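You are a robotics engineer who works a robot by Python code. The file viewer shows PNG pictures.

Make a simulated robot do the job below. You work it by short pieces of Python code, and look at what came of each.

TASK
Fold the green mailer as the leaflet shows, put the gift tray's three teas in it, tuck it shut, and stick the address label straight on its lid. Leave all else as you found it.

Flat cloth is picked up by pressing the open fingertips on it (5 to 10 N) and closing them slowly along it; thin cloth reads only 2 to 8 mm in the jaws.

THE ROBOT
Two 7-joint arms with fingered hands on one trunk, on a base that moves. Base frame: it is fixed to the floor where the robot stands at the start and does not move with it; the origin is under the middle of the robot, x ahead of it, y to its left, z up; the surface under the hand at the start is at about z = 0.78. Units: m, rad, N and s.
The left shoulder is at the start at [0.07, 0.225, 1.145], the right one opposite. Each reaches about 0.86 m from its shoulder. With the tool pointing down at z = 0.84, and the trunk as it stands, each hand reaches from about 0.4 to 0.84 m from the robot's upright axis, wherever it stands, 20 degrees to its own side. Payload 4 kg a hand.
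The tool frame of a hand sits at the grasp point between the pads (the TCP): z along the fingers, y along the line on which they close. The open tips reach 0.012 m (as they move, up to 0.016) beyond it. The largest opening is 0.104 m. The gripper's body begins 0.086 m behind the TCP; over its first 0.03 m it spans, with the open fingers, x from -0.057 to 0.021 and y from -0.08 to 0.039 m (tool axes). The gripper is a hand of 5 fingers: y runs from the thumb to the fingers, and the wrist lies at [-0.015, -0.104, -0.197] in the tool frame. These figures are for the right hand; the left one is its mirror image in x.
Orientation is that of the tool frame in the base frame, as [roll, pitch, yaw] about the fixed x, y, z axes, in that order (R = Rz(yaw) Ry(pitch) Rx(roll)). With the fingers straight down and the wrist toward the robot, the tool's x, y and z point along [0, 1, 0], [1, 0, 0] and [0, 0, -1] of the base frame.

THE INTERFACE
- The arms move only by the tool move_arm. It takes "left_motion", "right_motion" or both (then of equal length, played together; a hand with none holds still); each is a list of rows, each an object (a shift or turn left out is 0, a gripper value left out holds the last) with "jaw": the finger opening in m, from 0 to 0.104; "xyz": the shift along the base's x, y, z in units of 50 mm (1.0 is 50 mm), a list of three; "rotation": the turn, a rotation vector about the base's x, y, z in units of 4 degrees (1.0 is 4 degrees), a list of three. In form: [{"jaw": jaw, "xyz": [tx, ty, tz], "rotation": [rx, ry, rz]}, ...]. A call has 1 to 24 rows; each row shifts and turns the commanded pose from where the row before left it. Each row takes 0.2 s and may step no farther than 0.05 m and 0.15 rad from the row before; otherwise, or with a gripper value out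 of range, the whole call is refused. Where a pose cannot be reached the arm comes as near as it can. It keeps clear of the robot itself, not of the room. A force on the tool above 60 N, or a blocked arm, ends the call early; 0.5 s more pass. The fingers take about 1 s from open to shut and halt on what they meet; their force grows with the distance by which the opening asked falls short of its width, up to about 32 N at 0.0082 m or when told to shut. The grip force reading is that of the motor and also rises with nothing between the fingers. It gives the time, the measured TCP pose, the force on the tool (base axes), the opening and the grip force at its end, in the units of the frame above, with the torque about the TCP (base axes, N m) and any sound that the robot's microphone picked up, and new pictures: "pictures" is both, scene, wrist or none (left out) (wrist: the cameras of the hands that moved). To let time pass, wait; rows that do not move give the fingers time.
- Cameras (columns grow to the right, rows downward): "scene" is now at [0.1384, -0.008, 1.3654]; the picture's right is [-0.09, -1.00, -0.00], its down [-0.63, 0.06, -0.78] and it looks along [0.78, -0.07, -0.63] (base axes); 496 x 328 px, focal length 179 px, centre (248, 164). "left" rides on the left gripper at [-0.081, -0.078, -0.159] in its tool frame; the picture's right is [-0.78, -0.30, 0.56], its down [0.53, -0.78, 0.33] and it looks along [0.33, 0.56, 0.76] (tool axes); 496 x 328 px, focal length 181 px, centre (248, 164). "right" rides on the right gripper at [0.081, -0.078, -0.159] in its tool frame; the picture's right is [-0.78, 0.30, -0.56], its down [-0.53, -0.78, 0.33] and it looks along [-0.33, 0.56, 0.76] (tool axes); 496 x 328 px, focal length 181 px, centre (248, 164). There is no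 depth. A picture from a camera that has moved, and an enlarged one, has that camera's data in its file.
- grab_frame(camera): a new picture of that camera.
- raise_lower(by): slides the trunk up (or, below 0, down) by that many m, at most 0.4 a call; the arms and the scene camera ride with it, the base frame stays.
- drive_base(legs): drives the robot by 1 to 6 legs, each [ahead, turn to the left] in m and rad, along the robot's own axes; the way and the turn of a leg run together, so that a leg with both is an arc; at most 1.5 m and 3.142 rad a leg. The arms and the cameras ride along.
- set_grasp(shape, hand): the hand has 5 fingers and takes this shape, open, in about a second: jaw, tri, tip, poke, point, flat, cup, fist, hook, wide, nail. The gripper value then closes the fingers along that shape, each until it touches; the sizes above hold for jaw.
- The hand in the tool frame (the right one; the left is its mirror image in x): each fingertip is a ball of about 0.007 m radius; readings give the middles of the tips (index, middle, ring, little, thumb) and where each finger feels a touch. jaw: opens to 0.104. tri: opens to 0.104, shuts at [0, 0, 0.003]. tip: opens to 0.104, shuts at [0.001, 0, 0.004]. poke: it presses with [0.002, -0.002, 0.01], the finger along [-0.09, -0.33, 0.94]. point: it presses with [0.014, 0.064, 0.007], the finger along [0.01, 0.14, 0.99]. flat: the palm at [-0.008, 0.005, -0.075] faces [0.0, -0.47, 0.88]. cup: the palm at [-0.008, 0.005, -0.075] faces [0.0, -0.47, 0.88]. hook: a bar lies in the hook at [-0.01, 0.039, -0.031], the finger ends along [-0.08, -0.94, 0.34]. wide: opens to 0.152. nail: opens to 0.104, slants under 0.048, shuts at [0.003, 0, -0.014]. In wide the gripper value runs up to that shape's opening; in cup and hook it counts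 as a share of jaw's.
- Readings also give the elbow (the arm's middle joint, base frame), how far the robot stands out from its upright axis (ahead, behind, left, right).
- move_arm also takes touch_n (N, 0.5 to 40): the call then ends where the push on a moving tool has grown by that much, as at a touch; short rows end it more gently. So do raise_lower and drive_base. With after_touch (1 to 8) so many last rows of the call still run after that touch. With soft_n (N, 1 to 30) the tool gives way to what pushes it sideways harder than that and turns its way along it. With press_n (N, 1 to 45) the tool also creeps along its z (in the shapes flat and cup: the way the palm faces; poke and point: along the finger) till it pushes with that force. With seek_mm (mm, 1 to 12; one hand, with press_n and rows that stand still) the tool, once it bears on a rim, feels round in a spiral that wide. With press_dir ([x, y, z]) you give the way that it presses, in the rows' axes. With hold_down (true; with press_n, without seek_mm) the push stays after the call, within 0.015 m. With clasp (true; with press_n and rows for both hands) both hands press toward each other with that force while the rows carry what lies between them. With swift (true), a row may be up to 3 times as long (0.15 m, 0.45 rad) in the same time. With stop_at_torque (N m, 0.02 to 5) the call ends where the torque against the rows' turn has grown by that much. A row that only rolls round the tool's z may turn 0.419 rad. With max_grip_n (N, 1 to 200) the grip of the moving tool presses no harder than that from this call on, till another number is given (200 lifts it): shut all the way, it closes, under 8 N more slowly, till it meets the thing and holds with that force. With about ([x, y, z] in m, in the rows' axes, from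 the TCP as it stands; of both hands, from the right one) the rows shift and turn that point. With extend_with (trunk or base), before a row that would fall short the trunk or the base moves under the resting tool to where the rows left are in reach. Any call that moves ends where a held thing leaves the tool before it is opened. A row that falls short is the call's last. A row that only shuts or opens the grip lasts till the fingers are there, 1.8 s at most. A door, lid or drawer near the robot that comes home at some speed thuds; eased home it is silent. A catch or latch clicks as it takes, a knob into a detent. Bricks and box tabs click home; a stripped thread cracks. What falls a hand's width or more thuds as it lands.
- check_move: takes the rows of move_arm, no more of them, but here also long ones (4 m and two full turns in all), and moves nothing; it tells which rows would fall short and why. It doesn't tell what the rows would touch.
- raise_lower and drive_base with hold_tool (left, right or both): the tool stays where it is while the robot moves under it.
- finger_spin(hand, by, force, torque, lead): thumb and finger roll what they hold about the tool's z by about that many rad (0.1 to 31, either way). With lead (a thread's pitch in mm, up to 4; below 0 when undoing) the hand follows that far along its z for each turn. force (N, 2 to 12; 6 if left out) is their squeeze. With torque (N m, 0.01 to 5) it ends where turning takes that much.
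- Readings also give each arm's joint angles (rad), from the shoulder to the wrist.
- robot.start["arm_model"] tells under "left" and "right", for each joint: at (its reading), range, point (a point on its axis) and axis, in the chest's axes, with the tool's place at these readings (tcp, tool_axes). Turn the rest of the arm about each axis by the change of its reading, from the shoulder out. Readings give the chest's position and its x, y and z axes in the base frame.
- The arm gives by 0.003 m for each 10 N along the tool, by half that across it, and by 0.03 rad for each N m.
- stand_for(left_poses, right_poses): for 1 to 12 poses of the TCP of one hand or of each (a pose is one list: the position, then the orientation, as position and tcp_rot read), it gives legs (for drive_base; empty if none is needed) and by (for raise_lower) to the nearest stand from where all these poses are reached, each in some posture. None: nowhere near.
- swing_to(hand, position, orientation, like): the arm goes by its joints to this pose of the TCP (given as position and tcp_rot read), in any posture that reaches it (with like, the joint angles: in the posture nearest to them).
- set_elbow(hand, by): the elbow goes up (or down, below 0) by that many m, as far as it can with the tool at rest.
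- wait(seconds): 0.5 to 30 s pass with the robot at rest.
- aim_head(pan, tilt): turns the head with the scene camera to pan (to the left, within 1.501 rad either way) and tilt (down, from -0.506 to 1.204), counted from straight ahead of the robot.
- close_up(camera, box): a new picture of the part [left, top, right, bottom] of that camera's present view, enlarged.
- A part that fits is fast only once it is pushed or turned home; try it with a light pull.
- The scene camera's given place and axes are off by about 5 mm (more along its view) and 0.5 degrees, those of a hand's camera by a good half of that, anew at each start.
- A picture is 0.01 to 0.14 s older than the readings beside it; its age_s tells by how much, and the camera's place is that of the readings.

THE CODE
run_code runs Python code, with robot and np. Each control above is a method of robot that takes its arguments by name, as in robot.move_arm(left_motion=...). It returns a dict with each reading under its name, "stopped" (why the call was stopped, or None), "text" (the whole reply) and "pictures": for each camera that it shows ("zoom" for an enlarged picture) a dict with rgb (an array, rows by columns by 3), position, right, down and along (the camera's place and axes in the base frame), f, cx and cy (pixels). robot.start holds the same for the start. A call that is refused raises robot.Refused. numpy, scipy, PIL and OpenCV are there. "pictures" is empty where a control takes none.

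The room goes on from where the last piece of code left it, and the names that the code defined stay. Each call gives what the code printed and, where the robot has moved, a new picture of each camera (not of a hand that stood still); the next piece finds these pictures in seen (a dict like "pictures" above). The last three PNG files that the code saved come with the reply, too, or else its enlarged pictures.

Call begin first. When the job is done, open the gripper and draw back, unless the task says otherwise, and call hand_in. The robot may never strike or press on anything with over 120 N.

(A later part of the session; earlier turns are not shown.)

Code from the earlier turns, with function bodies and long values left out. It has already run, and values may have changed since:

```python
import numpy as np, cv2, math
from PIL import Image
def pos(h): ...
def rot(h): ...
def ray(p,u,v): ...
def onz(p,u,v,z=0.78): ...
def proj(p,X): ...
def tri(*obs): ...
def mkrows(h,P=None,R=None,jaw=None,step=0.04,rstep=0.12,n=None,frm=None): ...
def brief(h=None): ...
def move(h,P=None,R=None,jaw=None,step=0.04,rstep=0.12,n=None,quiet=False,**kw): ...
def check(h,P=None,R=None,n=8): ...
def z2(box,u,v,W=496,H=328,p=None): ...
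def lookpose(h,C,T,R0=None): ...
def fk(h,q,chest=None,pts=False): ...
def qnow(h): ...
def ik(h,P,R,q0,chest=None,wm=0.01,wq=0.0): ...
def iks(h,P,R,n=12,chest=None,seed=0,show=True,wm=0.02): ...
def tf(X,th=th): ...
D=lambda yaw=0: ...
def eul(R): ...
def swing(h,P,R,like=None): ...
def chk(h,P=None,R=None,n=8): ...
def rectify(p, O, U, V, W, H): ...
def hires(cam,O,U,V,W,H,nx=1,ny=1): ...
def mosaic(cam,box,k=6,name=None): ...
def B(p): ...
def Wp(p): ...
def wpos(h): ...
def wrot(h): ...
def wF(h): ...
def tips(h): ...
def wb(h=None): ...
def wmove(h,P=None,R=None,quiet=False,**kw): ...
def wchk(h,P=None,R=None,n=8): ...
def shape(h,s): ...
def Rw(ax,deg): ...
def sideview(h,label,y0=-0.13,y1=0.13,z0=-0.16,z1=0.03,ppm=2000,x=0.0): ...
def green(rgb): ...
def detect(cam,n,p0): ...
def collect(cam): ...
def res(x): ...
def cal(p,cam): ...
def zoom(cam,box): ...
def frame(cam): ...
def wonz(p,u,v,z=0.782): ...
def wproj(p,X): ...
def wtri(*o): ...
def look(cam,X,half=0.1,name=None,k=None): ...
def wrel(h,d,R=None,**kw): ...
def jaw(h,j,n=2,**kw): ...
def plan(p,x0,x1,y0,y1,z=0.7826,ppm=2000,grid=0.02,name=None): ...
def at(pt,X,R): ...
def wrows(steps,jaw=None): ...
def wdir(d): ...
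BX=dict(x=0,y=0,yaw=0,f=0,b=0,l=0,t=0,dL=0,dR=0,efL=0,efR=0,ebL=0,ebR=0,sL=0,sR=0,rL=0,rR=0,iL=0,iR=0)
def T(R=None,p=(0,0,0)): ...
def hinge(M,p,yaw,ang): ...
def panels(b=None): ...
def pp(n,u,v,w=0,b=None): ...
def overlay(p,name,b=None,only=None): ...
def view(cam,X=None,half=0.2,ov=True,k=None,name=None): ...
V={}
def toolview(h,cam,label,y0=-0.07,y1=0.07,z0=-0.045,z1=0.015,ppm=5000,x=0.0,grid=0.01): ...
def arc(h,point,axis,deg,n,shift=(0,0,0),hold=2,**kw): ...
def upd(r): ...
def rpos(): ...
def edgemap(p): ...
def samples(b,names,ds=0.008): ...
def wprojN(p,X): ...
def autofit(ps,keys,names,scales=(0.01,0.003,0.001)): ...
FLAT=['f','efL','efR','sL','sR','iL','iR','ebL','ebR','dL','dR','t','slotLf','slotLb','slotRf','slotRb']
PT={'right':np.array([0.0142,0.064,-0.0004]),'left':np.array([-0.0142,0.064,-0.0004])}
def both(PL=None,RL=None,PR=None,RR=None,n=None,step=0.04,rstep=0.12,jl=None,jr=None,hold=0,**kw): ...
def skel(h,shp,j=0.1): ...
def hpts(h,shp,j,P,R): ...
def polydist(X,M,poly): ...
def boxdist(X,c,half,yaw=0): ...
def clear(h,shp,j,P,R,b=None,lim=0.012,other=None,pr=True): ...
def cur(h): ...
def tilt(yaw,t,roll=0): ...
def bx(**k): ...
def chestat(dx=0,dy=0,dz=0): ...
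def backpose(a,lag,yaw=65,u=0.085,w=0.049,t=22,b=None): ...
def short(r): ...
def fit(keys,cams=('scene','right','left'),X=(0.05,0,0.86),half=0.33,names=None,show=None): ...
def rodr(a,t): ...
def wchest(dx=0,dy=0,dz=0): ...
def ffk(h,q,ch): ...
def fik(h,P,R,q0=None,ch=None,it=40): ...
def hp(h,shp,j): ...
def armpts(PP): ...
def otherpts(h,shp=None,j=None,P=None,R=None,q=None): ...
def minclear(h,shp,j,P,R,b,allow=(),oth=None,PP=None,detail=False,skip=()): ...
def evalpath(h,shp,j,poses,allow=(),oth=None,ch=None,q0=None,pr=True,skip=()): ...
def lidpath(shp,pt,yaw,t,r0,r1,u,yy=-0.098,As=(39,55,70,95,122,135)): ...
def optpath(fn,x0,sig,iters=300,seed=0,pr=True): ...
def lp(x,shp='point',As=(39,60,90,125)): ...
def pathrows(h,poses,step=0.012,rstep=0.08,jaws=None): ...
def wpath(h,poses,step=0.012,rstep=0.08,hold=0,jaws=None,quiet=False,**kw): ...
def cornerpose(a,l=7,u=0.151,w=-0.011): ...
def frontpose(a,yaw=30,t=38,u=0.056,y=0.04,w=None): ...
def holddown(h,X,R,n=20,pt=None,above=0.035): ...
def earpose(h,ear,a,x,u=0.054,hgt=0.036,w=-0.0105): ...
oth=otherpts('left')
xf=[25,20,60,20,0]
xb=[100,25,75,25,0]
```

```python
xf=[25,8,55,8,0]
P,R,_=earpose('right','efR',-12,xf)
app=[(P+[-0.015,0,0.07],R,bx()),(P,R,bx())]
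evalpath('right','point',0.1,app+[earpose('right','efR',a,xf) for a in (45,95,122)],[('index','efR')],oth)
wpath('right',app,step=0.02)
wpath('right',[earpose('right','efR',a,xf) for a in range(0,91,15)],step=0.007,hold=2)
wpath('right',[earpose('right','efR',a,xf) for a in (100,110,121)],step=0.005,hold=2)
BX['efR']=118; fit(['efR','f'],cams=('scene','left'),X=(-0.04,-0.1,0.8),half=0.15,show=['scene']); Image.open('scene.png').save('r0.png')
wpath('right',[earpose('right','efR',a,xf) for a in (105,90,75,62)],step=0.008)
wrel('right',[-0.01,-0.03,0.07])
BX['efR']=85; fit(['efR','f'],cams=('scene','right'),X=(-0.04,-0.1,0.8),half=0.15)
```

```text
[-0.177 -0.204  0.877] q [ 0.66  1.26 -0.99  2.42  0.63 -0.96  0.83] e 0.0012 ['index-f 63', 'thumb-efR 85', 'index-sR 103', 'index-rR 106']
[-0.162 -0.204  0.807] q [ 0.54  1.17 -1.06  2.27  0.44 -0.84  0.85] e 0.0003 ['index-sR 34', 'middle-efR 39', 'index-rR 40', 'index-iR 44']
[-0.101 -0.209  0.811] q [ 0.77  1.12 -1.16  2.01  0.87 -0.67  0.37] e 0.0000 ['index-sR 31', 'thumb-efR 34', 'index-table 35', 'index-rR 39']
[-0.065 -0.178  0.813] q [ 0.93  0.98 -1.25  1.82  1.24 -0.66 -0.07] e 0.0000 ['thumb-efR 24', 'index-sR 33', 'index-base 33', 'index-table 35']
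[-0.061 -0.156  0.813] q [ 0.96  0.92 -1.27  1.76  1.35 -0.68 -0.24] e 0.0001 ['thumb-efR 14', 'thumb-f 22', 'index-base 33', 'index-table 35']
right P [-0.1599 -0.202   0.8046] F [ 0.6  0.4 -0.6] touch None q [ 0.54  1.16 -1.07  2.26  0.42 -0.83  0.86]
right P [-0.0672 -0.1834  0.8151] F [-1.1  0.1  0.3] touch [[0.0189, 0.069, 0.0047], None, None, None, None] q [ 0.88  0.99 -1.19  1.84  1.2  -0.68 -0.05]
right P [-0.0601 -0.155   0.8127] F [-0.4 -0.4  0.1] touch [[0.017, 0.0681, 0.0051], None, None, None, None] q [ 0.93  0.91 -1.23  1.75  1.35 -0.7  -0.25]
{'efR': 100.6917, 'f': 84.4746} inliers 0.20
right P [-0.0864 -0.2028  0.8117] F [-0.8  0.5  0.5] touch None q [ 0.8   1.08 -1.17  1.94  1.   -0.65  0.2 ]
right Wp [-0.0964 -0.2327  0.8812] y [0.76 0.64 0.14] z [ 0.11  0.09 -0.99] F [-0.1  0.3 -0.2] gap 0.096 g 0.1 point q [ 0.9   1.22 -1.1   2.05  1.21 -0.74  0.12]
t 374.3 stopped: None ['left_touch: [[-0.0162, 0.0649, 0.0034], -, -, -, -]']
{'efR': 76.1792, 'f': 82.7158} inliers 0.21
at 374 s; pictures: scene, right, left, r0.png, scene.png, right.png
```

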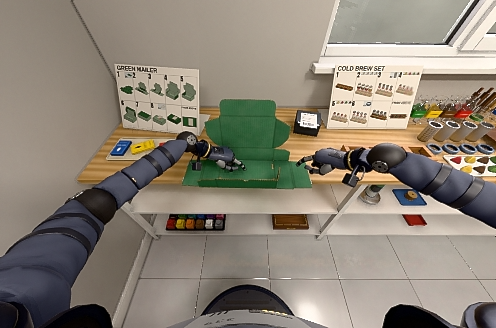

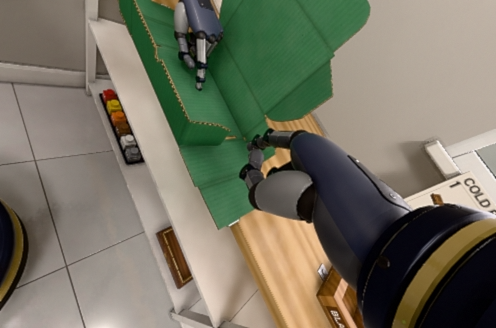

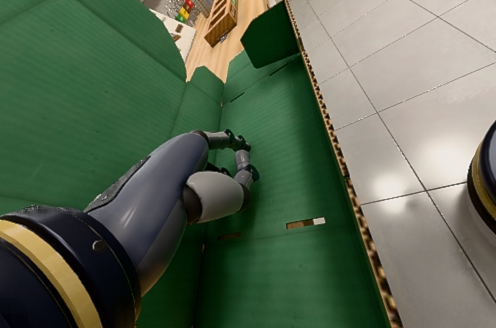

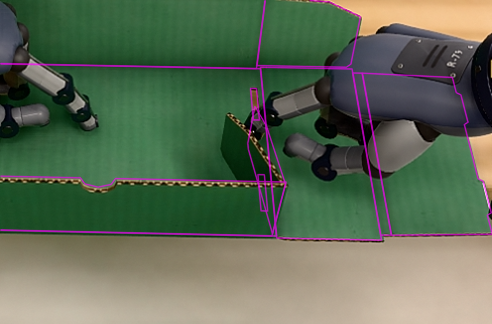

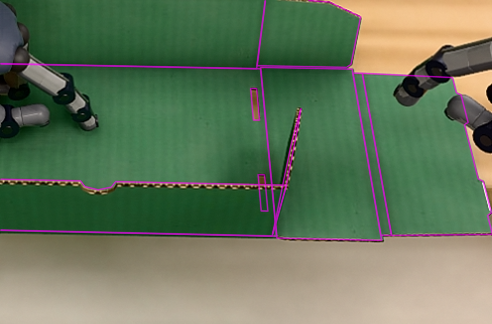

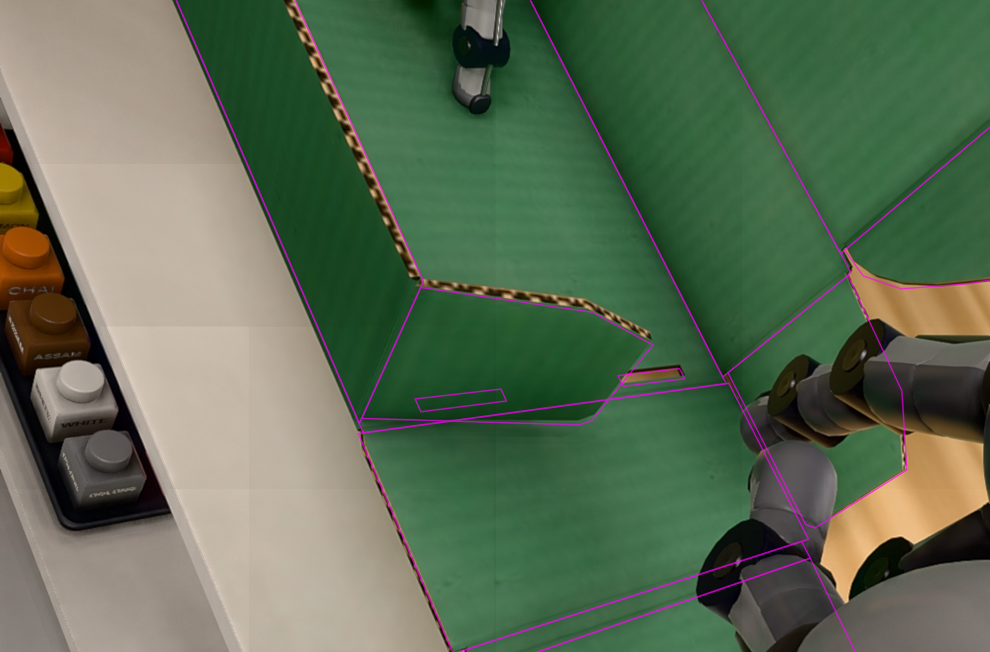

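```python
BX['f']=84.5
xf=[25,8,45,8,0]
evalpath('right','point',0.1,[earpose('right','efR',a,xf,hgt=0.042) for a in (68,100,120,134)],[('index','efR')],oth)
P,R,_=earpose('right','efR',62,xf,hgt=0.042)
wpath('right',[(P+[0,-0.01,0.05],R),(P,R)],step=0.02)
wpath('right',[earpose('right','efR',a,xf,hgt=0.042) for a in (75,90,105,120,133)],step=0.006,hold=2)
wpath('right',[earpose('right','efR',a,xf,hgt=0.042) for a in (120,105,90,72)],step=0.008)
wrel('right',[-0.01,-0.04,0.07])
BX['efR']=86; fit(['efR'],cams=('scene','right'),X=(-0.04,-0.1,0.8),half=0.15)
```

```text
[-0.086 -0.194  0.819] q [ 0.81  1.06 -1.16  1.99  0.87 -0.71  0.38] e 0.0002 ['thumb-efR 29', 'index-sR 39', 'index-table 41', 'thumb-f 44']
[-0.072 -0.169  0.82 ] q [ 0.87  0.98 -1.2   1.91  0.98 -0.71  0.24] e 0.0001 ['thumb-efR 18', 'thumb-f 29', 'index-base 40', 'index-sR 40']
[-0.071 -0.152  0.819] q [ 0.89  0.94 -1.21  1.89  1.02 -0.72  0.17] e 0.0000 ['thumb-efR 9', 'thumb-f 15', 'index-base 39', 'index-table 41']
[-0.077 -0.14   0.819] q [ 0.88  0.92 -1.21  1.92  0.97 -0.74  0.23] e 0.0000 ['thumb-efR 1', 'thumb-f 4', 'index-base 39', 'index-table 41']
right P [-0.0878 -0.1981  0.8195] F [0.6 0.1 0.6] touch None q [ 0.82  1.07 -1.17  1.99  0.88 -0.71  0.39]
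right P [-0.0805 -0.1414  0.8204] F [ 1.3 -0.5 -0.7] touch [[0.0199, 0.0639, 0.0009], None, None, None, None] q [ 0.88  0.93 -1.21  1.93  0.96 -0.74  0.23]
right P [-0.0817 -0.1909  0.8184] F [ 0.1 -0.8  0.6] touch None q [ 0.81  1.04 -1.16  1.96  0.9  -0.7   0.35]
right Wp [-0.0921 -0.23    0.8886] y [0.79 0.6  0.14] z [ 0.11  0.09 -0.99] F [0.  0.9 0.2] gap 0.0 g 0.0 point q [ 0.92  1.2  -1.1   2.06  1.15 -0.77  0.23]
t 382.5 stopped: None ['left_touch: [[-0.0167, 0.0645, 0.0054], -, -, -, -]']
{'efR': 82.1588} inliers 0.14
at 382 s; pictures: scene, right, left, scene.png, right.png
```

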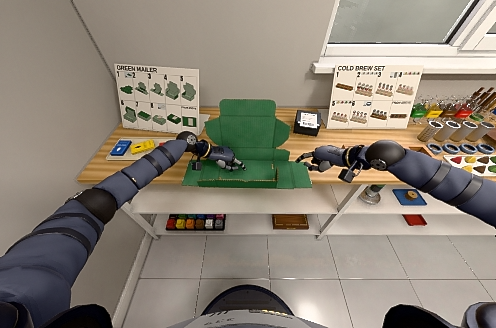

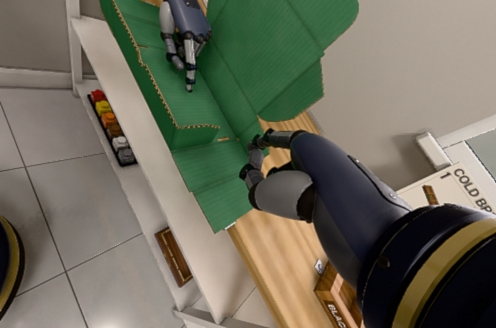

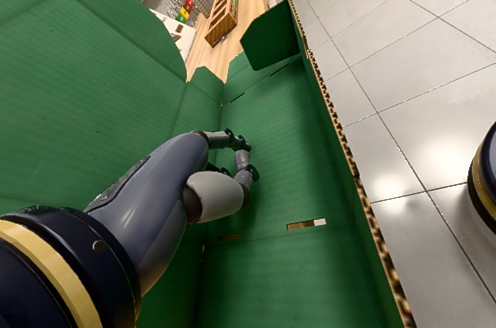

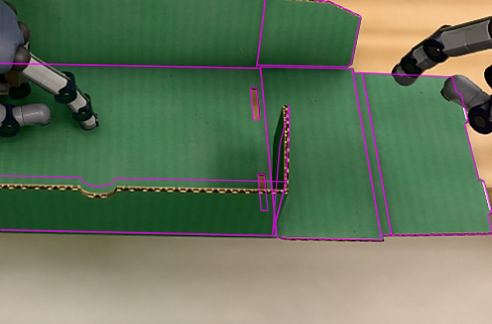

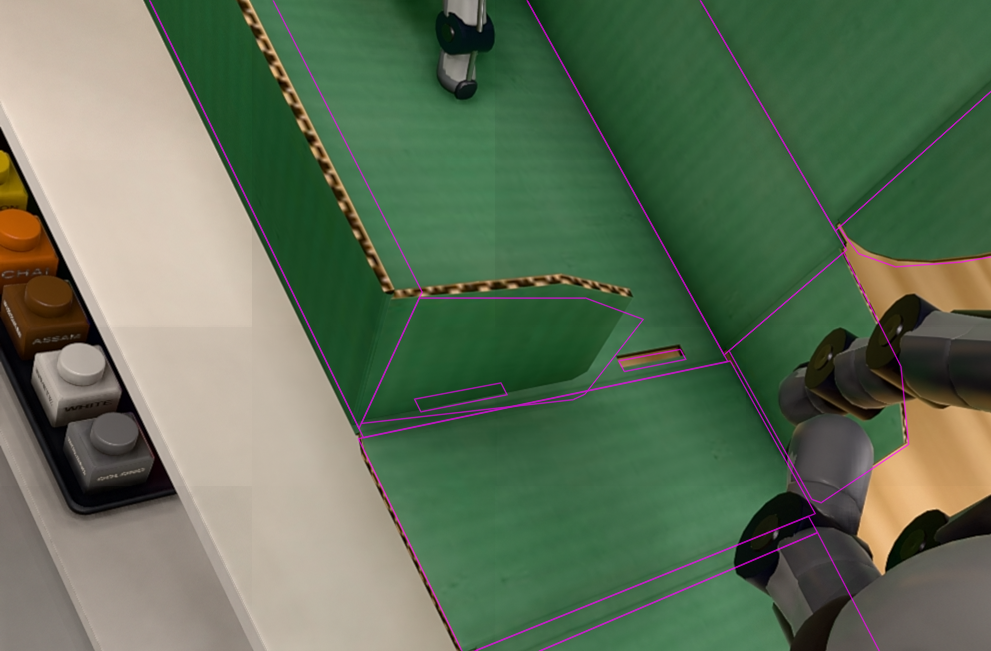

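```python
BX.update(f=78,efR=86); autofit([V['scene'],V['right']],['f','efR'],FLAT,scales=(0.003,0.001))
def rehold(h,n): upd(robot.move_arm(**{h+'_motion':[{}]*8},press_n=n,press_dir=[0,0,-1],hold_down=True)); print(h,'hold',tips(h)[0],wF(h))
def release(h,up=0.03):
    upd(robot.move_arm(**{h+'_motion':wrows([[0,0,0.003]]*4+[[0,0,(up-0.012)/2]]*2)}))
release('left',0.016)
r=upd(robot.drive_base(legs=[[0.085,0]],hold_tool='both')); print(rpos(),r['stopped'])
r=upd(robot.raise_lower(by=-0.04,hold_tool='both'))
upd(robot.aim_head(pan=0,tilt=0.95))
fit(['x','y','yaw','b'],X=(0.0,0,0.83),half=0.28,show=['scene'])
holddown('left',pp('base',0.0,0.012,0.006),tilt(-72,5),16,above=0.008)
oth=otherpts('left')
xb=[88,18,75,12,0]
evalpath('right','point',0.1,[earpose('right','ebR',a,xb,hgt=0.022) for a in (-10,20,45,70,95,115,130)],[('index','ebR')],oth)
```

```text
{'f': 77.428, 'efR': 84.4766} inliers 0.19
(array([-0.5157, -0.0026]), np.float64(0.2174914689968091)) None
{'x': -0.0091, 'y': -0.0008, 'yaw': -1.2566, 'b': 82.5641} inliers 0.38
left hold [-0.0059  0.0096  0.787 ] [-2.0792  4.0518 15.1   ] [[-0.0169, 0.0662, 0.0042], None, None, None, None]
[ 0.096 -0.228  0.781] q [ 1.03  0.62 -1.    0.83  2.07 -1.37 -1.59] e 0.0001 ['index-table 14', 'thumb-ebR 16', 'index-sR 21', 'index-rR 30']
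[ 0.065 -0.232  0.786] q [ 0.94  0.75 -0.97  1.1   2.05 -1.27 -1.46] e 0.0002 ['index-sR 16', 'index-table 18', 'thumb-ebR 19', 'index-rR 21']
[ 0.041 -0.223  0.79 ] q [ 0.88  0.84 -0.97  1.31  2.02 -1.16 -1.33] e 0.0000 ['index-sR 18', 'index-table 20', 'thumb-ebR 26', 'index-rR 29']
[ 0.022 -0.206  0.794] q [ 0.85  0.9  -0.99  1.47  1.97 -1.05 -1.2 ] e 0.0000 ['index-sR 21', 'index-table 23', 'index-base 30', 'thumb-ebR 32']
[ 0.012 -0.184  0.796] q [ 0.86  0.91 -1.04  1.58  1.89 -0.96 -1.05] e 0.0001 ['index-sR 22', 'index-base 22', 'palm-dR 23', 'index-table 24']
[ 0.011 -0.165  0.797] q [ 0.89  0.9  -1.08  1.63  1.82 -0.9  -0.93] e 0.0000 ['palm-dR 10', 'thumb-efR 21', 'index-base 21', 'index-table 23']
[ 0.016 -0.152  0.796] q [ 0.91  0.87 -1.1   1.63  1.78 -0.89 -0.88] e 0.0000 ['palm-dR 0', 'index-base 21', 'thumb-efR 22', 'index-table 23']
at 393 s; pictures: scene, right, left, right.png, left.png, scene.png
```

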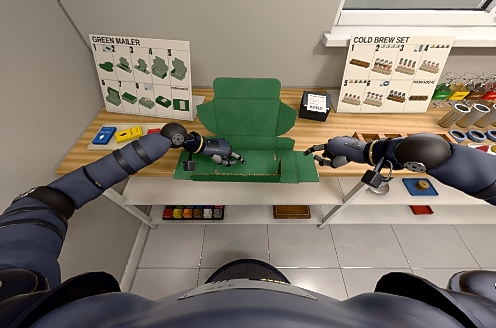

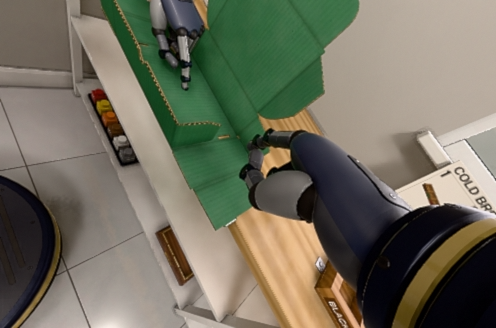

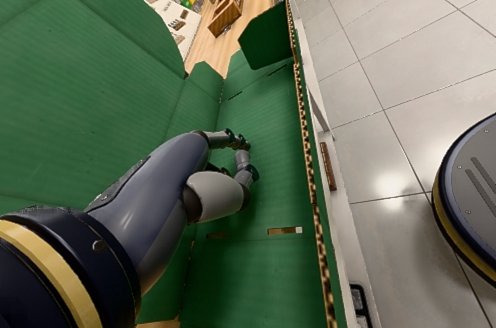

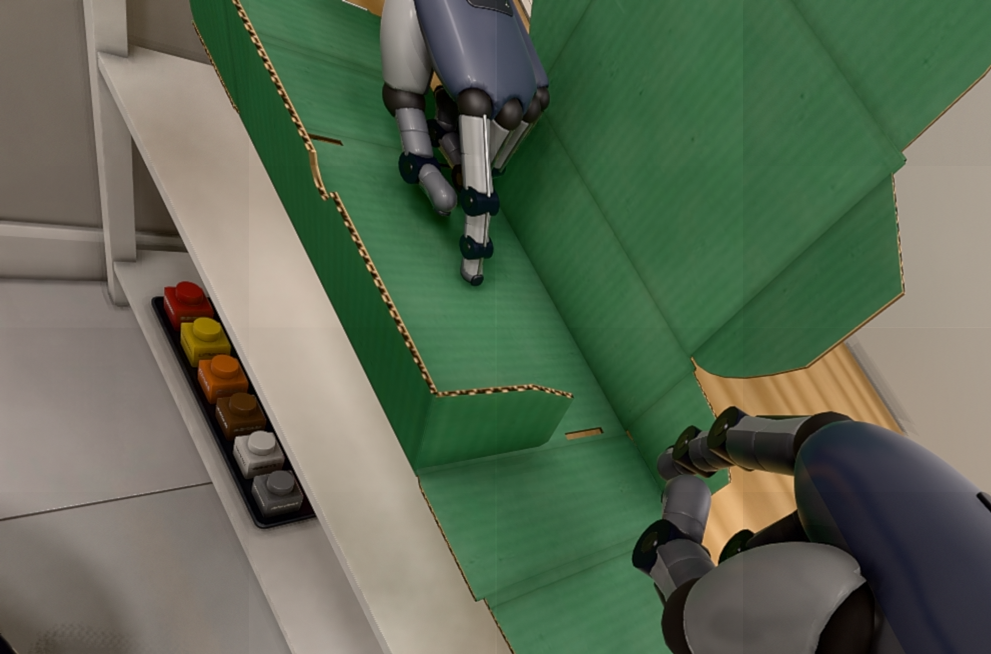

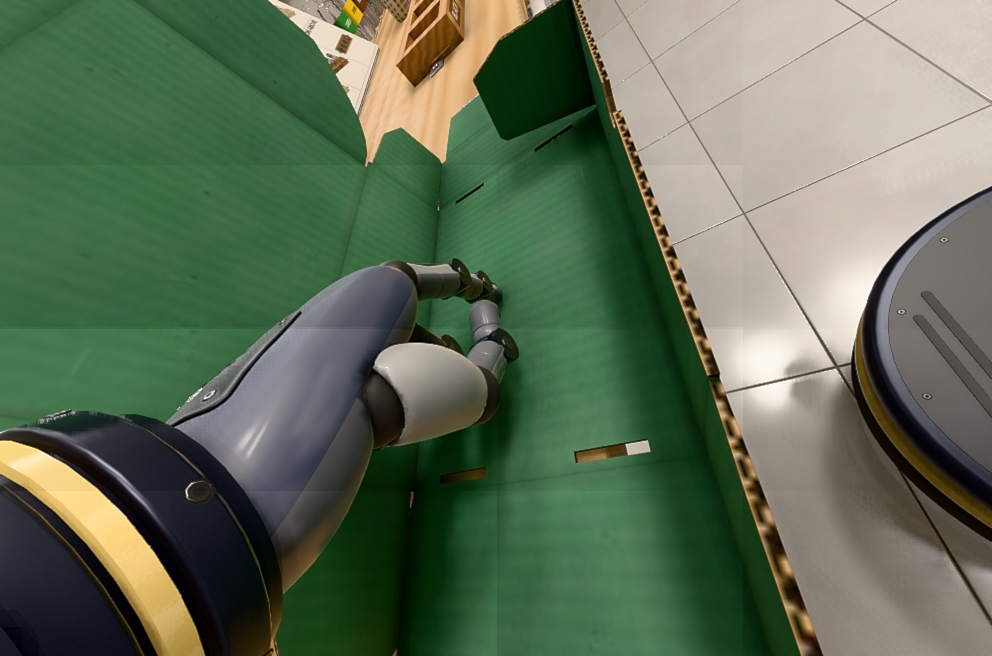

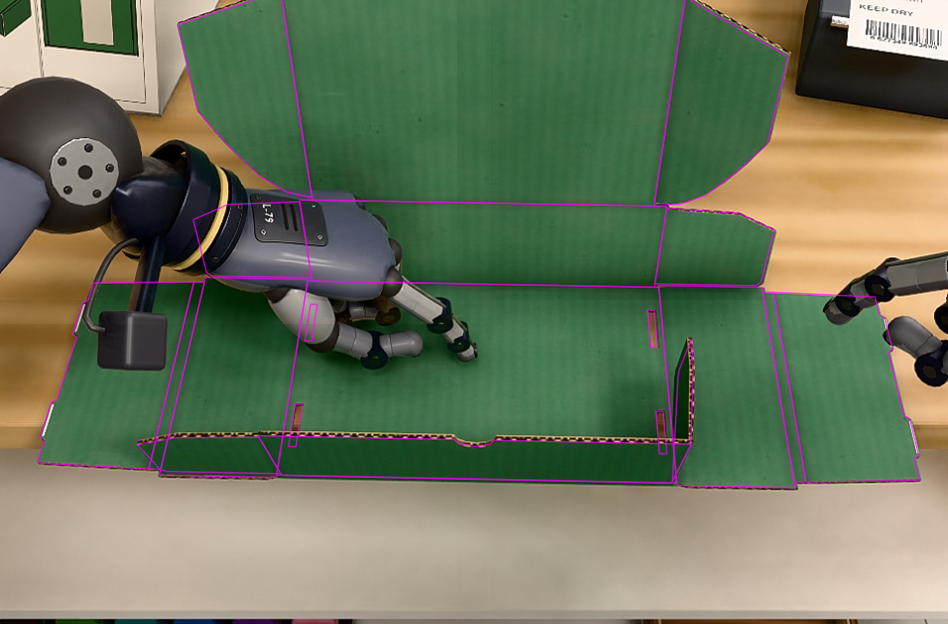

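```python
xb=[88,18,66,18,0]
P,R,_=earpose('right','ebR',-12,xb,hgt=0.024)
app=[(P+[-0.08,-0.06,0.08],tilt(70,15),bx()),(P+[0,-0.045,0.03],R,bx()),(P+[0,-0.025,0.005],R,bx()),(P,R,bx())]
evalpath('right','point',0.1,app+[earpose('right','ebR',a,xb,hgt=0.024) for a in (45,95,115,131)],[('index','ebR')],oth)
wpath('right',app,step=0.02)
wpath('right',[earpose('right','ebR',a,xb,hgt=0.024) for a in range(0,91,15)],step=0.007,hold=2)
wpath('right',[earpose('right','ebR',a,xb,hgt=0.024) for a in (100,110,121,131)],step=0.005,hold=2)
wpath('right',[earpose('right','ebR',a,xb,hgt=0.024) for a in (120,105,90,72)],step=0.008)
wrel('right',[-0.04,-0.05,0.06])
BX['ebR']=85; fit(['ebR','b','l'],cams=('scene','right'),X=(0.02,-0.08,0.83),half=0.2)
```

```text
[ 0.018 -0.288  0.863] q [ 0.91  1.14 -0.97  1.57  2.09 -1.03 -1.11] e 0.0000 ['index-dR 67', 'index-iR 90', 'index-table 92', 'index-rR 96']
[ 0.098 -0.273  0.813] q [ 1.09  0.67 -1.01  0.77  2.1  -1.47 -1.62] e 0.0002 ['index-table 46', 'index-iR 51', 'index-rR 53', 'index-sR 54']
[ 0.098 -0.253  0.788] q [ 1.05  0.63 -1.    0.76  2.08 -1.43 -1.63] e 0.0001 ['index-table 21', 'index-sR 28', 'index-rR 30', 'index-iR 31']
[ 0.098 -0.228  0.783] q [ 1.03  0.61 -0.99  0.82  2.06 -1.38 -1.59] e 0.0000 ['index-table 16', 'thumb-ebR 16', 'index-sR 24', 'index-rR 32']
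[ 0.037 -0.223  0.79 ] q [ 0.82  0.87 -0.92  1.36  2.03 -1.11 -1.31] e 0.0000 ['index-sR 20', 'index-table 22', 'thumb-ebR 25', 'index-rR 30']
[ 0.004 -0.182  0.793] q [ 0.75  0.97 -0.99  1.67  1.9  -0.8  -1.  ] e 0.0000 ['index-sR 23', 'index-base 24', 'index-efR 25', 'index-table 25']
[ 0.002 -0.162  0.793] q [ 0.78  0.98 -1.05  1.74  1.79 -0.69 -0.84] e 0.0002 ['thumb-efR 16', 'index-base 23', 'index-table 25', 'palm-dR 26']
[ 0.007 -0.148  0.792] q [ 0.8   0.94 -1.08  1.74  1.73 -0.67 -0.77] e 0.0000 ['thumb-efR 14', 'palm-dR 16', 'index-base 23', 'index-table 25']
right P [ 0.0966 -0.2287  0.7836] F [-0.1 -0.  -1. ] touch None q [ 1.02  0.62 -0.98  0.85  2.05 -1.38 -1.57]
right P [ 0.0052 -0.185   0.7926] F [ 0.9 -0.5  1. ] touch [[0.0186, 0.069, 0.0052], None, None, None, None] q [ 0.78  0.98 -1.02  1.65  1.95 -0.8  -1.04]
right P [ 0.0085 -0.15    0.7925] F [-0.3 -1.   0.4] touch [[0.0097, 0.0685, 0.0057], None, None, None, None] q [ 0.81  0.94 -1.09  1.74  1.75 -0.67 -0.78]
right P [ 0.0135 -0.2036  0.7896] F [-0.2 -0.3 -0.3] touch None q [ 0.8   0.96 -1.    1.56  2.01 -0.9  -1.15]
right Wp [-0.0263 -0.251   0.8503] y [0.25 0.92 0.31] z [ 0.09  0.29 -0.95] F [0.2 0.4 0.8] gap 0.096 g 0.2 point q [ 0.77  1.18 -0.91  1.73  2.12 -0.96 -1.13]
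t 407.5 stopped: None ['left_touch: [[-0.0159, 0.0651, 0.0052], -, -, -, -]']
{'ebR': 87.5514, 'b': 80.417, 'l': 0.8168} inliers 0.42
at 407 s; pictures: scene, right, left, scene.png, right.png
```

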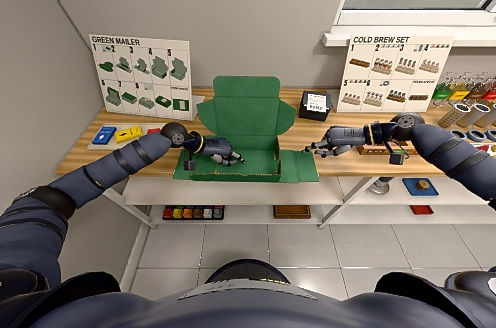

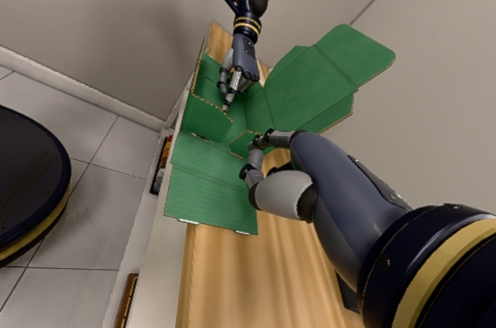

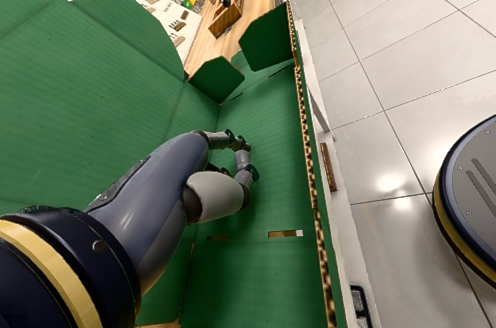

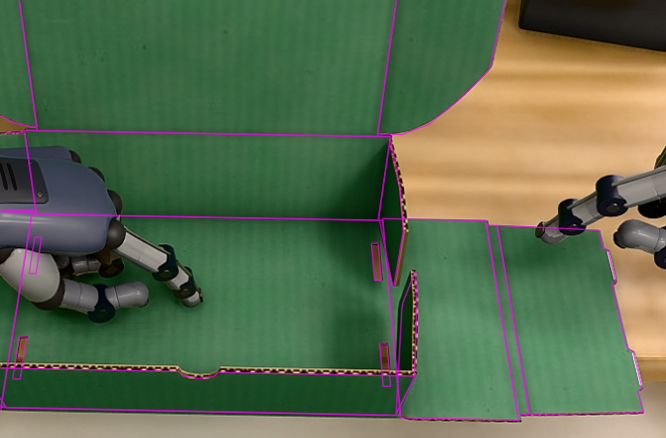

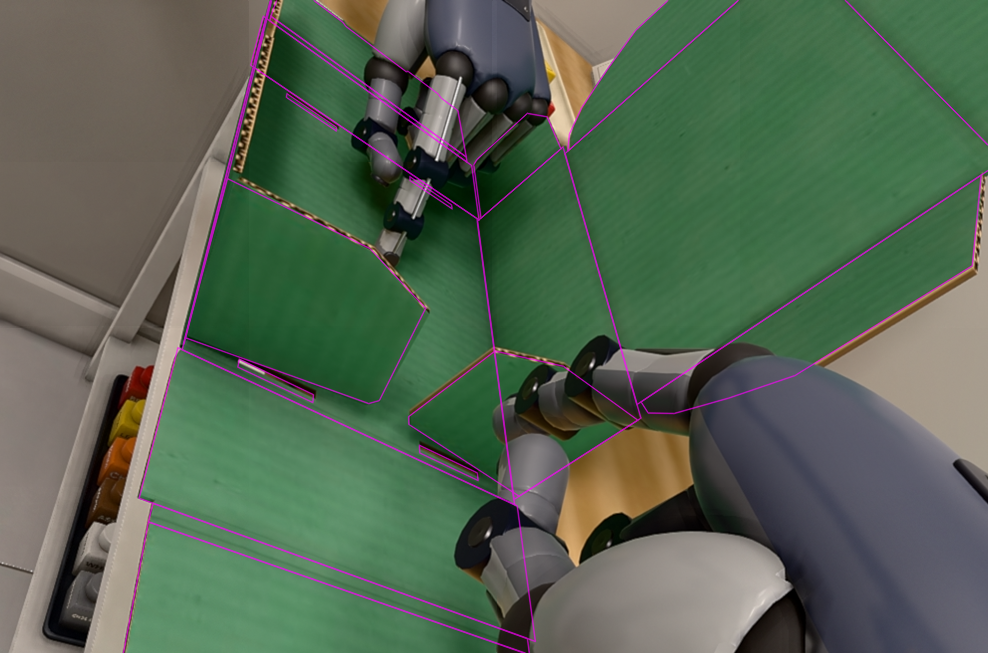

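```python
PK={'right':np.array([0.0028,0.0049,0.0038]),'left':np.array([-0.0028,0.0049,0.0038])}
print([('%s-%s %.0f'%(n,k,v*1000)) for v,n,k in minclear('left','point',0.1,wpos('left')+[0,0,0.1],wrot('left'),BX,detail=True)])
release('left',0.02); wrel('left',[-0.005,0.0,0.08],quiet=True); wmove('left',[-0.1,0.24,0.91],tilt(-35,8))
wmove('right',[-0.04,-0.2,0.92],tilt(60,5),quiet=True); shape('right','poke')
RRh=tilt(65,0); X=pp('base',0.0,-0.02,0.006); PRh=at(PK['right'],X,RRh)
evalpath('right','poke',0.1,[(PRh+[0,0,0.11],RRh,BX),(PRh+[0,0,0.05],RRh,BX),(PRh,RRh,BX)],[('index','base'),('index','table')],otherpts('left'))
wmove('right',PRh+[0,0,0.11],RRh,quiet=True)
holddown('right',X,RRh,15,PK['right'])
fit(['x','y','yaw','b','f'],X=(0.0,0.02,0.83),half=0.25)
```

```text
['palm-l 51', 'palm-dL 55', 'palm-t 61', 'index-b 84']
left Wp [-0.1024  0.2417  0.9106] y [ 0.81 -0.57  0.14] z [ 0.12 -0.08 -0.99] F [0.5 0.2 0.6] gap 0.0962 g 0.1 point q [ 0.72  1.55 -0.83  2.4   1.24 -0.76  0.34]
t 411.9 stopped: None []
[-0.009 -0.026  0.902] q [ 1.23  0.59 -1.2   1.85  1.32 -1.16  0.04] e 0.0001 ['palm-l 45', 'palm-t 47', 'palm-dR 82', 'index-b 92']
[-0.009 -0.026  0.842] q [ 1.13  0.59 -1.25  1.82  1.23 -1.07  0.01] e 0.0001 ['palm-l 36', 'little-b 49', 'thumb-efR 61', 'thumb-f 65']
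[-0.009 -0.026  0.792] q [ 1.04  0.58 -1.28  1.77  1.16 -0.99 -0.03] e 0.0000 ['thumb-base 26', 'thumb-table 28', 'palm-l 28', 'little-b 30']
right hold [-0.0114 -0.0236  0.7898] [ 1.2316 -0.8562 14.7   ] [[0.0073, 0.0006, 0.0105], None, None, None, None]
{'x': -0.0099, 'y': 0.0003, 'yaw': -1.1077, 'b': 80.6776, 'f': 78.3104} inliers 0.40
at 421 s; pictures: scene, right, left, scene.png, right.png, left.png
```

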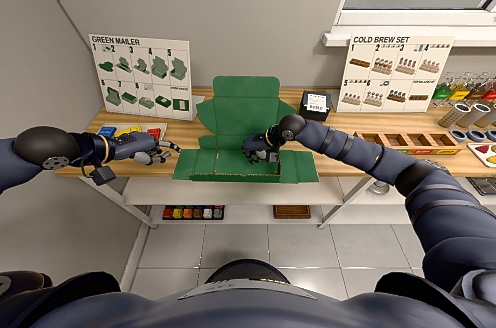

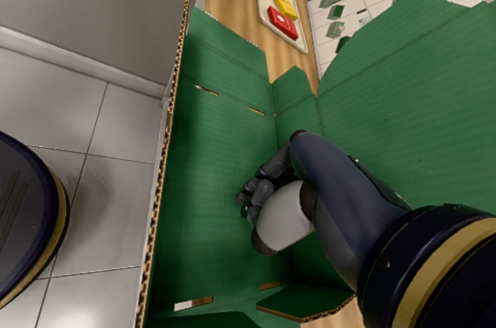

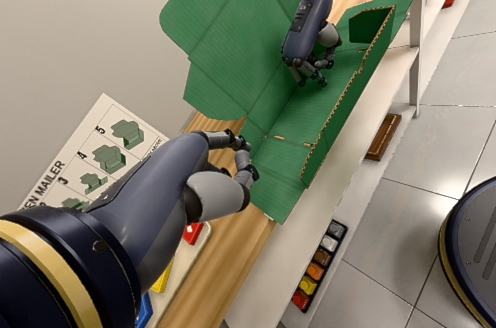

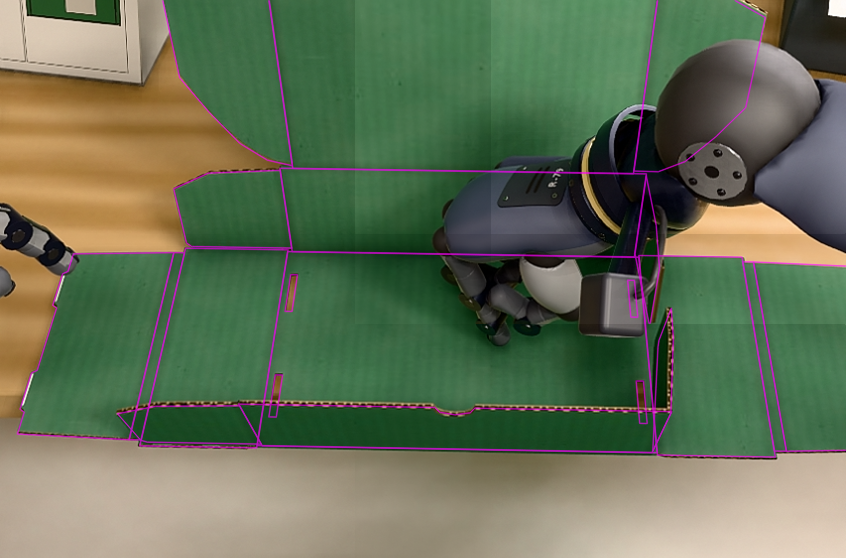

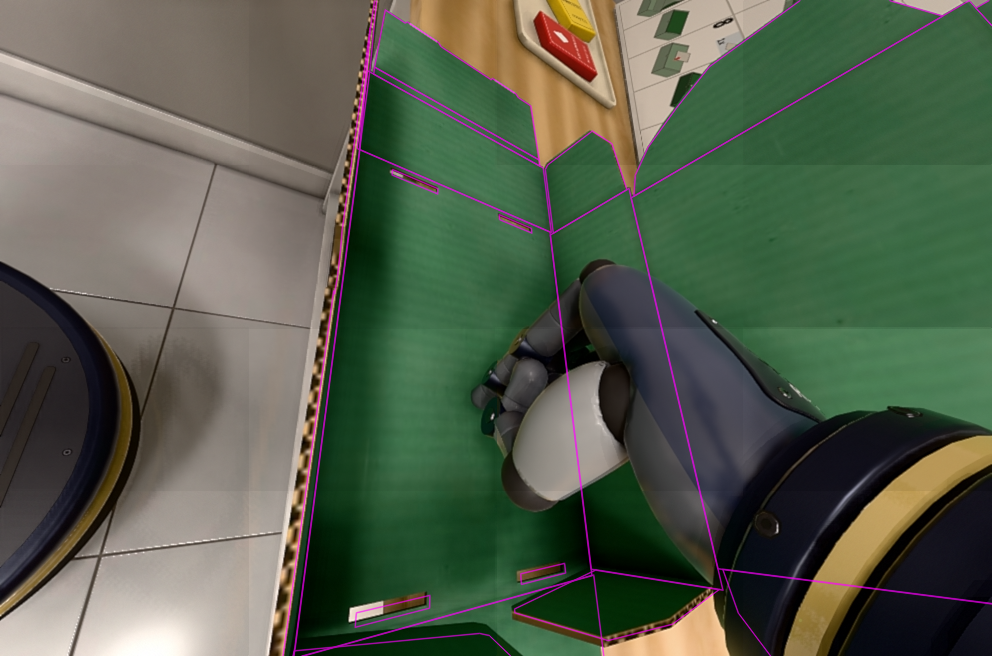

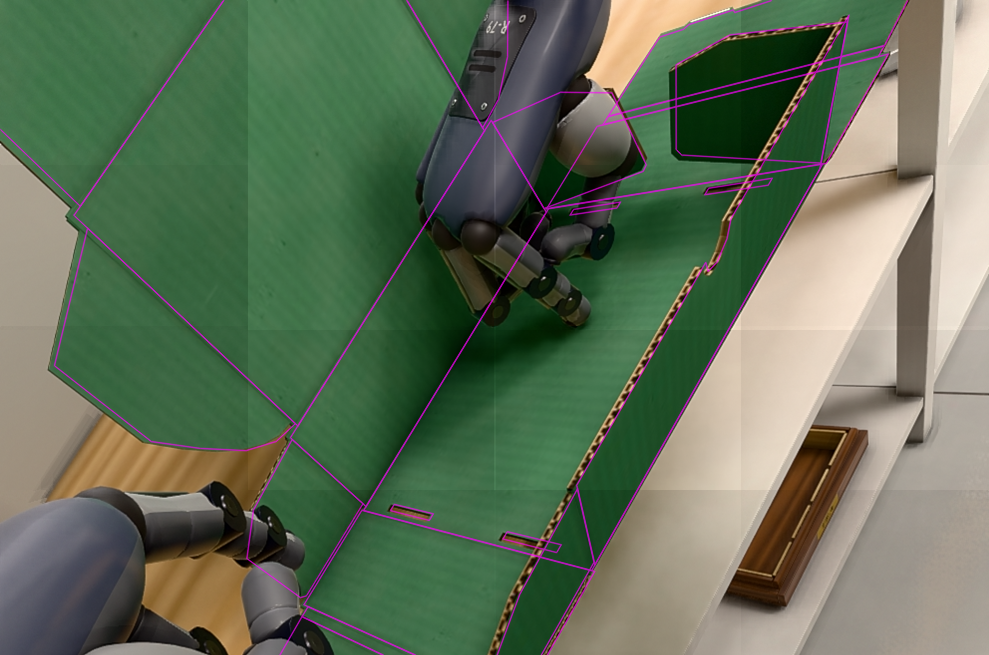

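```python
oth=otherpts('right')
xf=[38,8,72,10,0]
P,R,_=earpose('left','efL',-14,xf,hgt=0.022)
appf=[(P+[-0.01,0.02,0.08],R,bx()),(P+[-0.005,0.005,0.03],R,bx()),(P,R,bx())]
evalpath('left','point',0.1,appf+[earpose('left','efL',a,xf,hgt=0.022) for a in (20,45,70,95,115,131)],[('index','efL')],oth)
BX['efL']=85
P,R,_=earpose('left','ebL',-12,xb,hgt=0.022)
appb=[(P+[-0.08,0.06,0.08],tilt(-70,15),bx()),(P+[0,0.045,0.03],R,bx()),(P+[0,0.025,0.005],R,bx()),(P,R,bx())]
evalpath('left','point',0.1,appb+[earpose('left','ebL',a,xb,hgt=0.022) for a in (45,95,115,131)],[('index','ebL')],oth)
BX['efL']=0
```

```text
[-0.159  0.235  0.87 ] q [ 0.58  1.69 -0.95  2.48  1.02 -0.52  0.44] e 0.0193 ['index-f 72', 'thumb-efL 81', 'index-sL 96', 'index-rL 97']
[-0.154  0.22   0.82 ] q [ 0.51  1.54 -1.04  2.46  0.7  -0.55  0.6 ] e 0.0021 ['middle-efL 44', 'index-sL 49', 'index-f 51', 'index-rL 53']
[-0.149  0.215  0.79 ] q [ 0.46  1.46 -1.07  2.41  0.57 -0.55  0.65] e 0.0010 ['index-sL 23', 'middle-efL 30', 'index-rL 32', 'index-iL 36']
[-0.113  0.223  0.796] q [ 0.59  1.42 -1.08  2.28  0.97 -0.52  0.24] e 0.0002 ['index-sL 16', 'index-rL 21', 'index-iL 26', 'middle-efL 29']
[-0.084  0.218  0.8  ] q [ 0.7   1.34 -1.1   2.15  1.3  -0.56 -0.14] e 0.0002 ['index-sL 20', 'index-table 24', 'index-rL 30', 'thumb-efL 33']
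[-0.061  0.203  0.803] q [ 0.77  1.24 -1.1   2.04  1.5  -0.65 -0.4 ] e 0.0001 ['index-sL 24', 'index-table 26', 'index-base 33', 'thumb-efL 33']
[-0.046  0.183  0.804] q [ 0.81  1.13 -1.09  1.95  1.61 -0.74 -0.57] e 0.0000 ['index-sL 25', 'index-base 25', 'index-table 27', 'thumb-efL 30']
[-0.042  0.165  0.803] q [ 0.83  1.06 -1.09  1.9   1.67 -0.8  -0.68] e 0.0000 ['index-base 25', 'thumb-efL 26', 'index-table 27', 'index-sL 29']
[-0.046  0.151  0.802] q [ 0.84  1.04 -1.1   1.91  1.65 -0.81 -0.66] e 0.0003 ['thumb-efL 19', 'index-base 24', 'index-table 26', 'thumb-f 30']
[0.024 0.283 0.86 ] q [ 0.81  1.09 -0.8   1.53  2.02 -1.11 -1.09] e 0.0000 ['index-dL 77', 'middle-tray 87', 'index-iL 88', 'index-table 90']
[0.104 0.268 0.81 ] q [ 1.09  0.62 -0.92  0.69  2.02 -1.53 -1.64] e 0.0003 ['index-table 43', 'index-iL 48', 'index-rL 50', 'index-sL 51']
[0.104 0.248 0.785] q [ 1.05  0.58 -0.91  0.68  2.   -1.48 -1.66] e 0.0001 ['index-table 18', 'index-sL 25', 'index-rL 28', 'index-iL 28']
[0.104 0.223 0.78 ] q [ 1.03  0.57 -0.91  0.74  1.98 -1.44 -1.61] e 0.0000 ['index-table 13', 'thumb-ebL 15', 'index-sL 22', 'index-rL 31']
[0.043 0.22  0.789] q [ 0.77  0.83 -0.8   1.31  1.96 -1.18 -1.31] e 0.0000 ['index-sL 19', 'index-table 21', 'thumb-ebL 25', 'index-rL 29']
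[0.009 0.181 0.792] q [ 0.67  0.94 -0.84  1.65  1.84 -0.88 -1.  ] e 0.0000 ['index-sL 23', 'index-base 23', 'index-table 25', 'index-efL 25']
[0.006 0.161 0.792] q [ 0.67  0.94 -0.89  1.72  1.75 -0.78 -0.85] e 0.0001 ['thumb-efL 15', 'index-base 23', 'index-table 25', 'index-sL 27']
[0.011 0.147 0.791] q [ 0.69  0.91 -0.91  1.73  1.69 -0.76 -0.79] e 0.0000 ['thumb-efL 13', 'index-base 22', 'index-table 24', 'palm-dL 32']
at 421 s; pictures: none, as the robot has not moved
```

```python
xf=[45,8,72,10,0]
P,R,_=earpose('left','efL',-14,xf,hgt=0.022)
appf=[(P+[-0.003,0.0,0.085],R,bx()),(P+[-0.003,0.0,0.03],R,bx()),(P,R,bx())]
evalpath('left','point',0.1,appf,[('index','efL')],oth)
wpath('left',appf,step=0.02)
wpath('left',[earpose('left','efL',a,xf,hgt=0.022) for a in range(0,91,15)],step=0.007,hold=2)
wpath('left',[earpose('left','efL',a,xf,hgt=0.022) for a in (100,110,121,131)],step=0.005,hold=2)
wpath('left',[earpose('left','efL',a,xf,hgt=0.022) for a in (120,105,90,72)],step=0.008)
wrel('left',[0.0,0.05,0.05],quiet=True)
BX['efL']=85; fit(['efL','f'],cams=('scene','right'),X=(-0.02,0.08,0.83),half=0.2,show=['scene']); Image.open('scene.png').save('r0.png')
wpath('left',appb,step=0.02)
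wpath('left',[earpose('left','ebL',a,xb,hgt=0.022) for a in range(0,91,15)],step=0.007,hold=2)
wpath('left',[earpose('left','ebL',a,xb,hgt=0.022) for a in (100,110,121,130)],step=0.005,hold=2)
wpath('left',[earpose('left','ebL',a,xb,hgt=0.022) for a in (120,105,90,72)],step=0.008)
wrel('left',[-0.04,0.05,0.06])
BX['ebL']=85; fit(['ebL','efL','f','b','l'],cams=('scene','right'),X=(0.0,0.05,0.83),half=0.22)
```

```text
[-0.146  0.22   0.875] q [ 0.62  1.59 -0.9   2.46  1.23 -0.6   0.18] e 0.0021 ['index-f 55', 'thumb-efL 72', 'index-sL 98', 'index-rL 102']
[-0.146  0.22   0.82 ] q [ 0.52  1.52 -1.    2.4   0.98 -0.51  0.26] e 0.0010 ['middle-efL 37', 'index-f 46', 'index-sL 47', 'index-rL 53']
[-0.143  0.22   0.79 ] q [ 0.46  1.47 -1.03  2.34  0.88 -0.48  0.29] e 0.0005 ['index-sL 23', 'middle-efL 27', 'index-rL 32', 'index-iL 36']
left P [-0.1413  0.2168  0.7908] F [ 0.4  0.3 -0.5] touch None q [ 0.47  1.46 -1.03  2.35  0.86 -0.49  0.32]
left P [-0.0469  0.1882  0.8033] F [-0.7  1.2 -0.2] touch [[-0.0184, 0.0691, 0.0041], None, None, None, None] q [ 0.79  1.14 -1.06  1.94  1.64 -0.76 -0.6 ]
left P [-0.0454  0.1504  0.8019] F [0.2 1.4 0.1] touch [[-0.0179, 0.0685, 0.0047], None, None, None, None] q [ 0.82  1.03 -1.07  1.91  1.64 -0.83 -0.66]
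left P [-0.055   0.2036  0.8021] F [-0.4  0.1 -0.5] touch None q [ 0.75  1.2  -1.04  1.99  1.6  -0.71 -0.53]
{'efL': 84.8273, 'f': 81.4609} inliers 0.30
left P [0.1038 0.2212 0.7826] F [-0.6  0.1 -0.8] touch None q [ 1.05  0.58 -0.97  0.76  2.04 -1.41 -1.61]
left P [0.0094 0.1841 0.792 ] F [-0.5  0.8  1.5] touch [[-0.0196, 0.0685, 0.0053], None, None, None, None] q [ 0.76  0.97 -0.96  1.62  1.94 -0.86 -1.05]
left P [0.0108 0.1483 0.7891] F [-0.7  0.9 -0.4] touch [[-0.0098, 0.0694, 0.0051], None, None, None, None] q [ 0.76  0.95 -1.02  1.72  1.75 -0.7  -0.81]
left P [0.0204 0.2018 0.7926] F [-0.4  0.1 -0.6] touch None q [ 0.78  0.95 -0.95  1.52  2.01 -0.95 -1.18]
left Wp [-0.0203  0.2523  0.8529] y [ 0.25 -0.92  0.31] z [ 0.08 -0.3  -0.95] F [ 0.2 -0.6 -0.6] gap 0.0 g 0.0 point q [ 0.75  1.17 -0.85  1.69  2.12 -1.01 -1.15]
t 449.0 stopped: None ['right_touch: [[0.0051, 0.0042, 0.0101], -, -, -, -]']
{'ebL': 86.0962, 'efL': 84.8929, 'f': 81.677, 'b': 79.2582, 'l': 0.9953} inliers 0.34
at 449 s; pictures: scene, left, r0.png, scene.png, right.png
```

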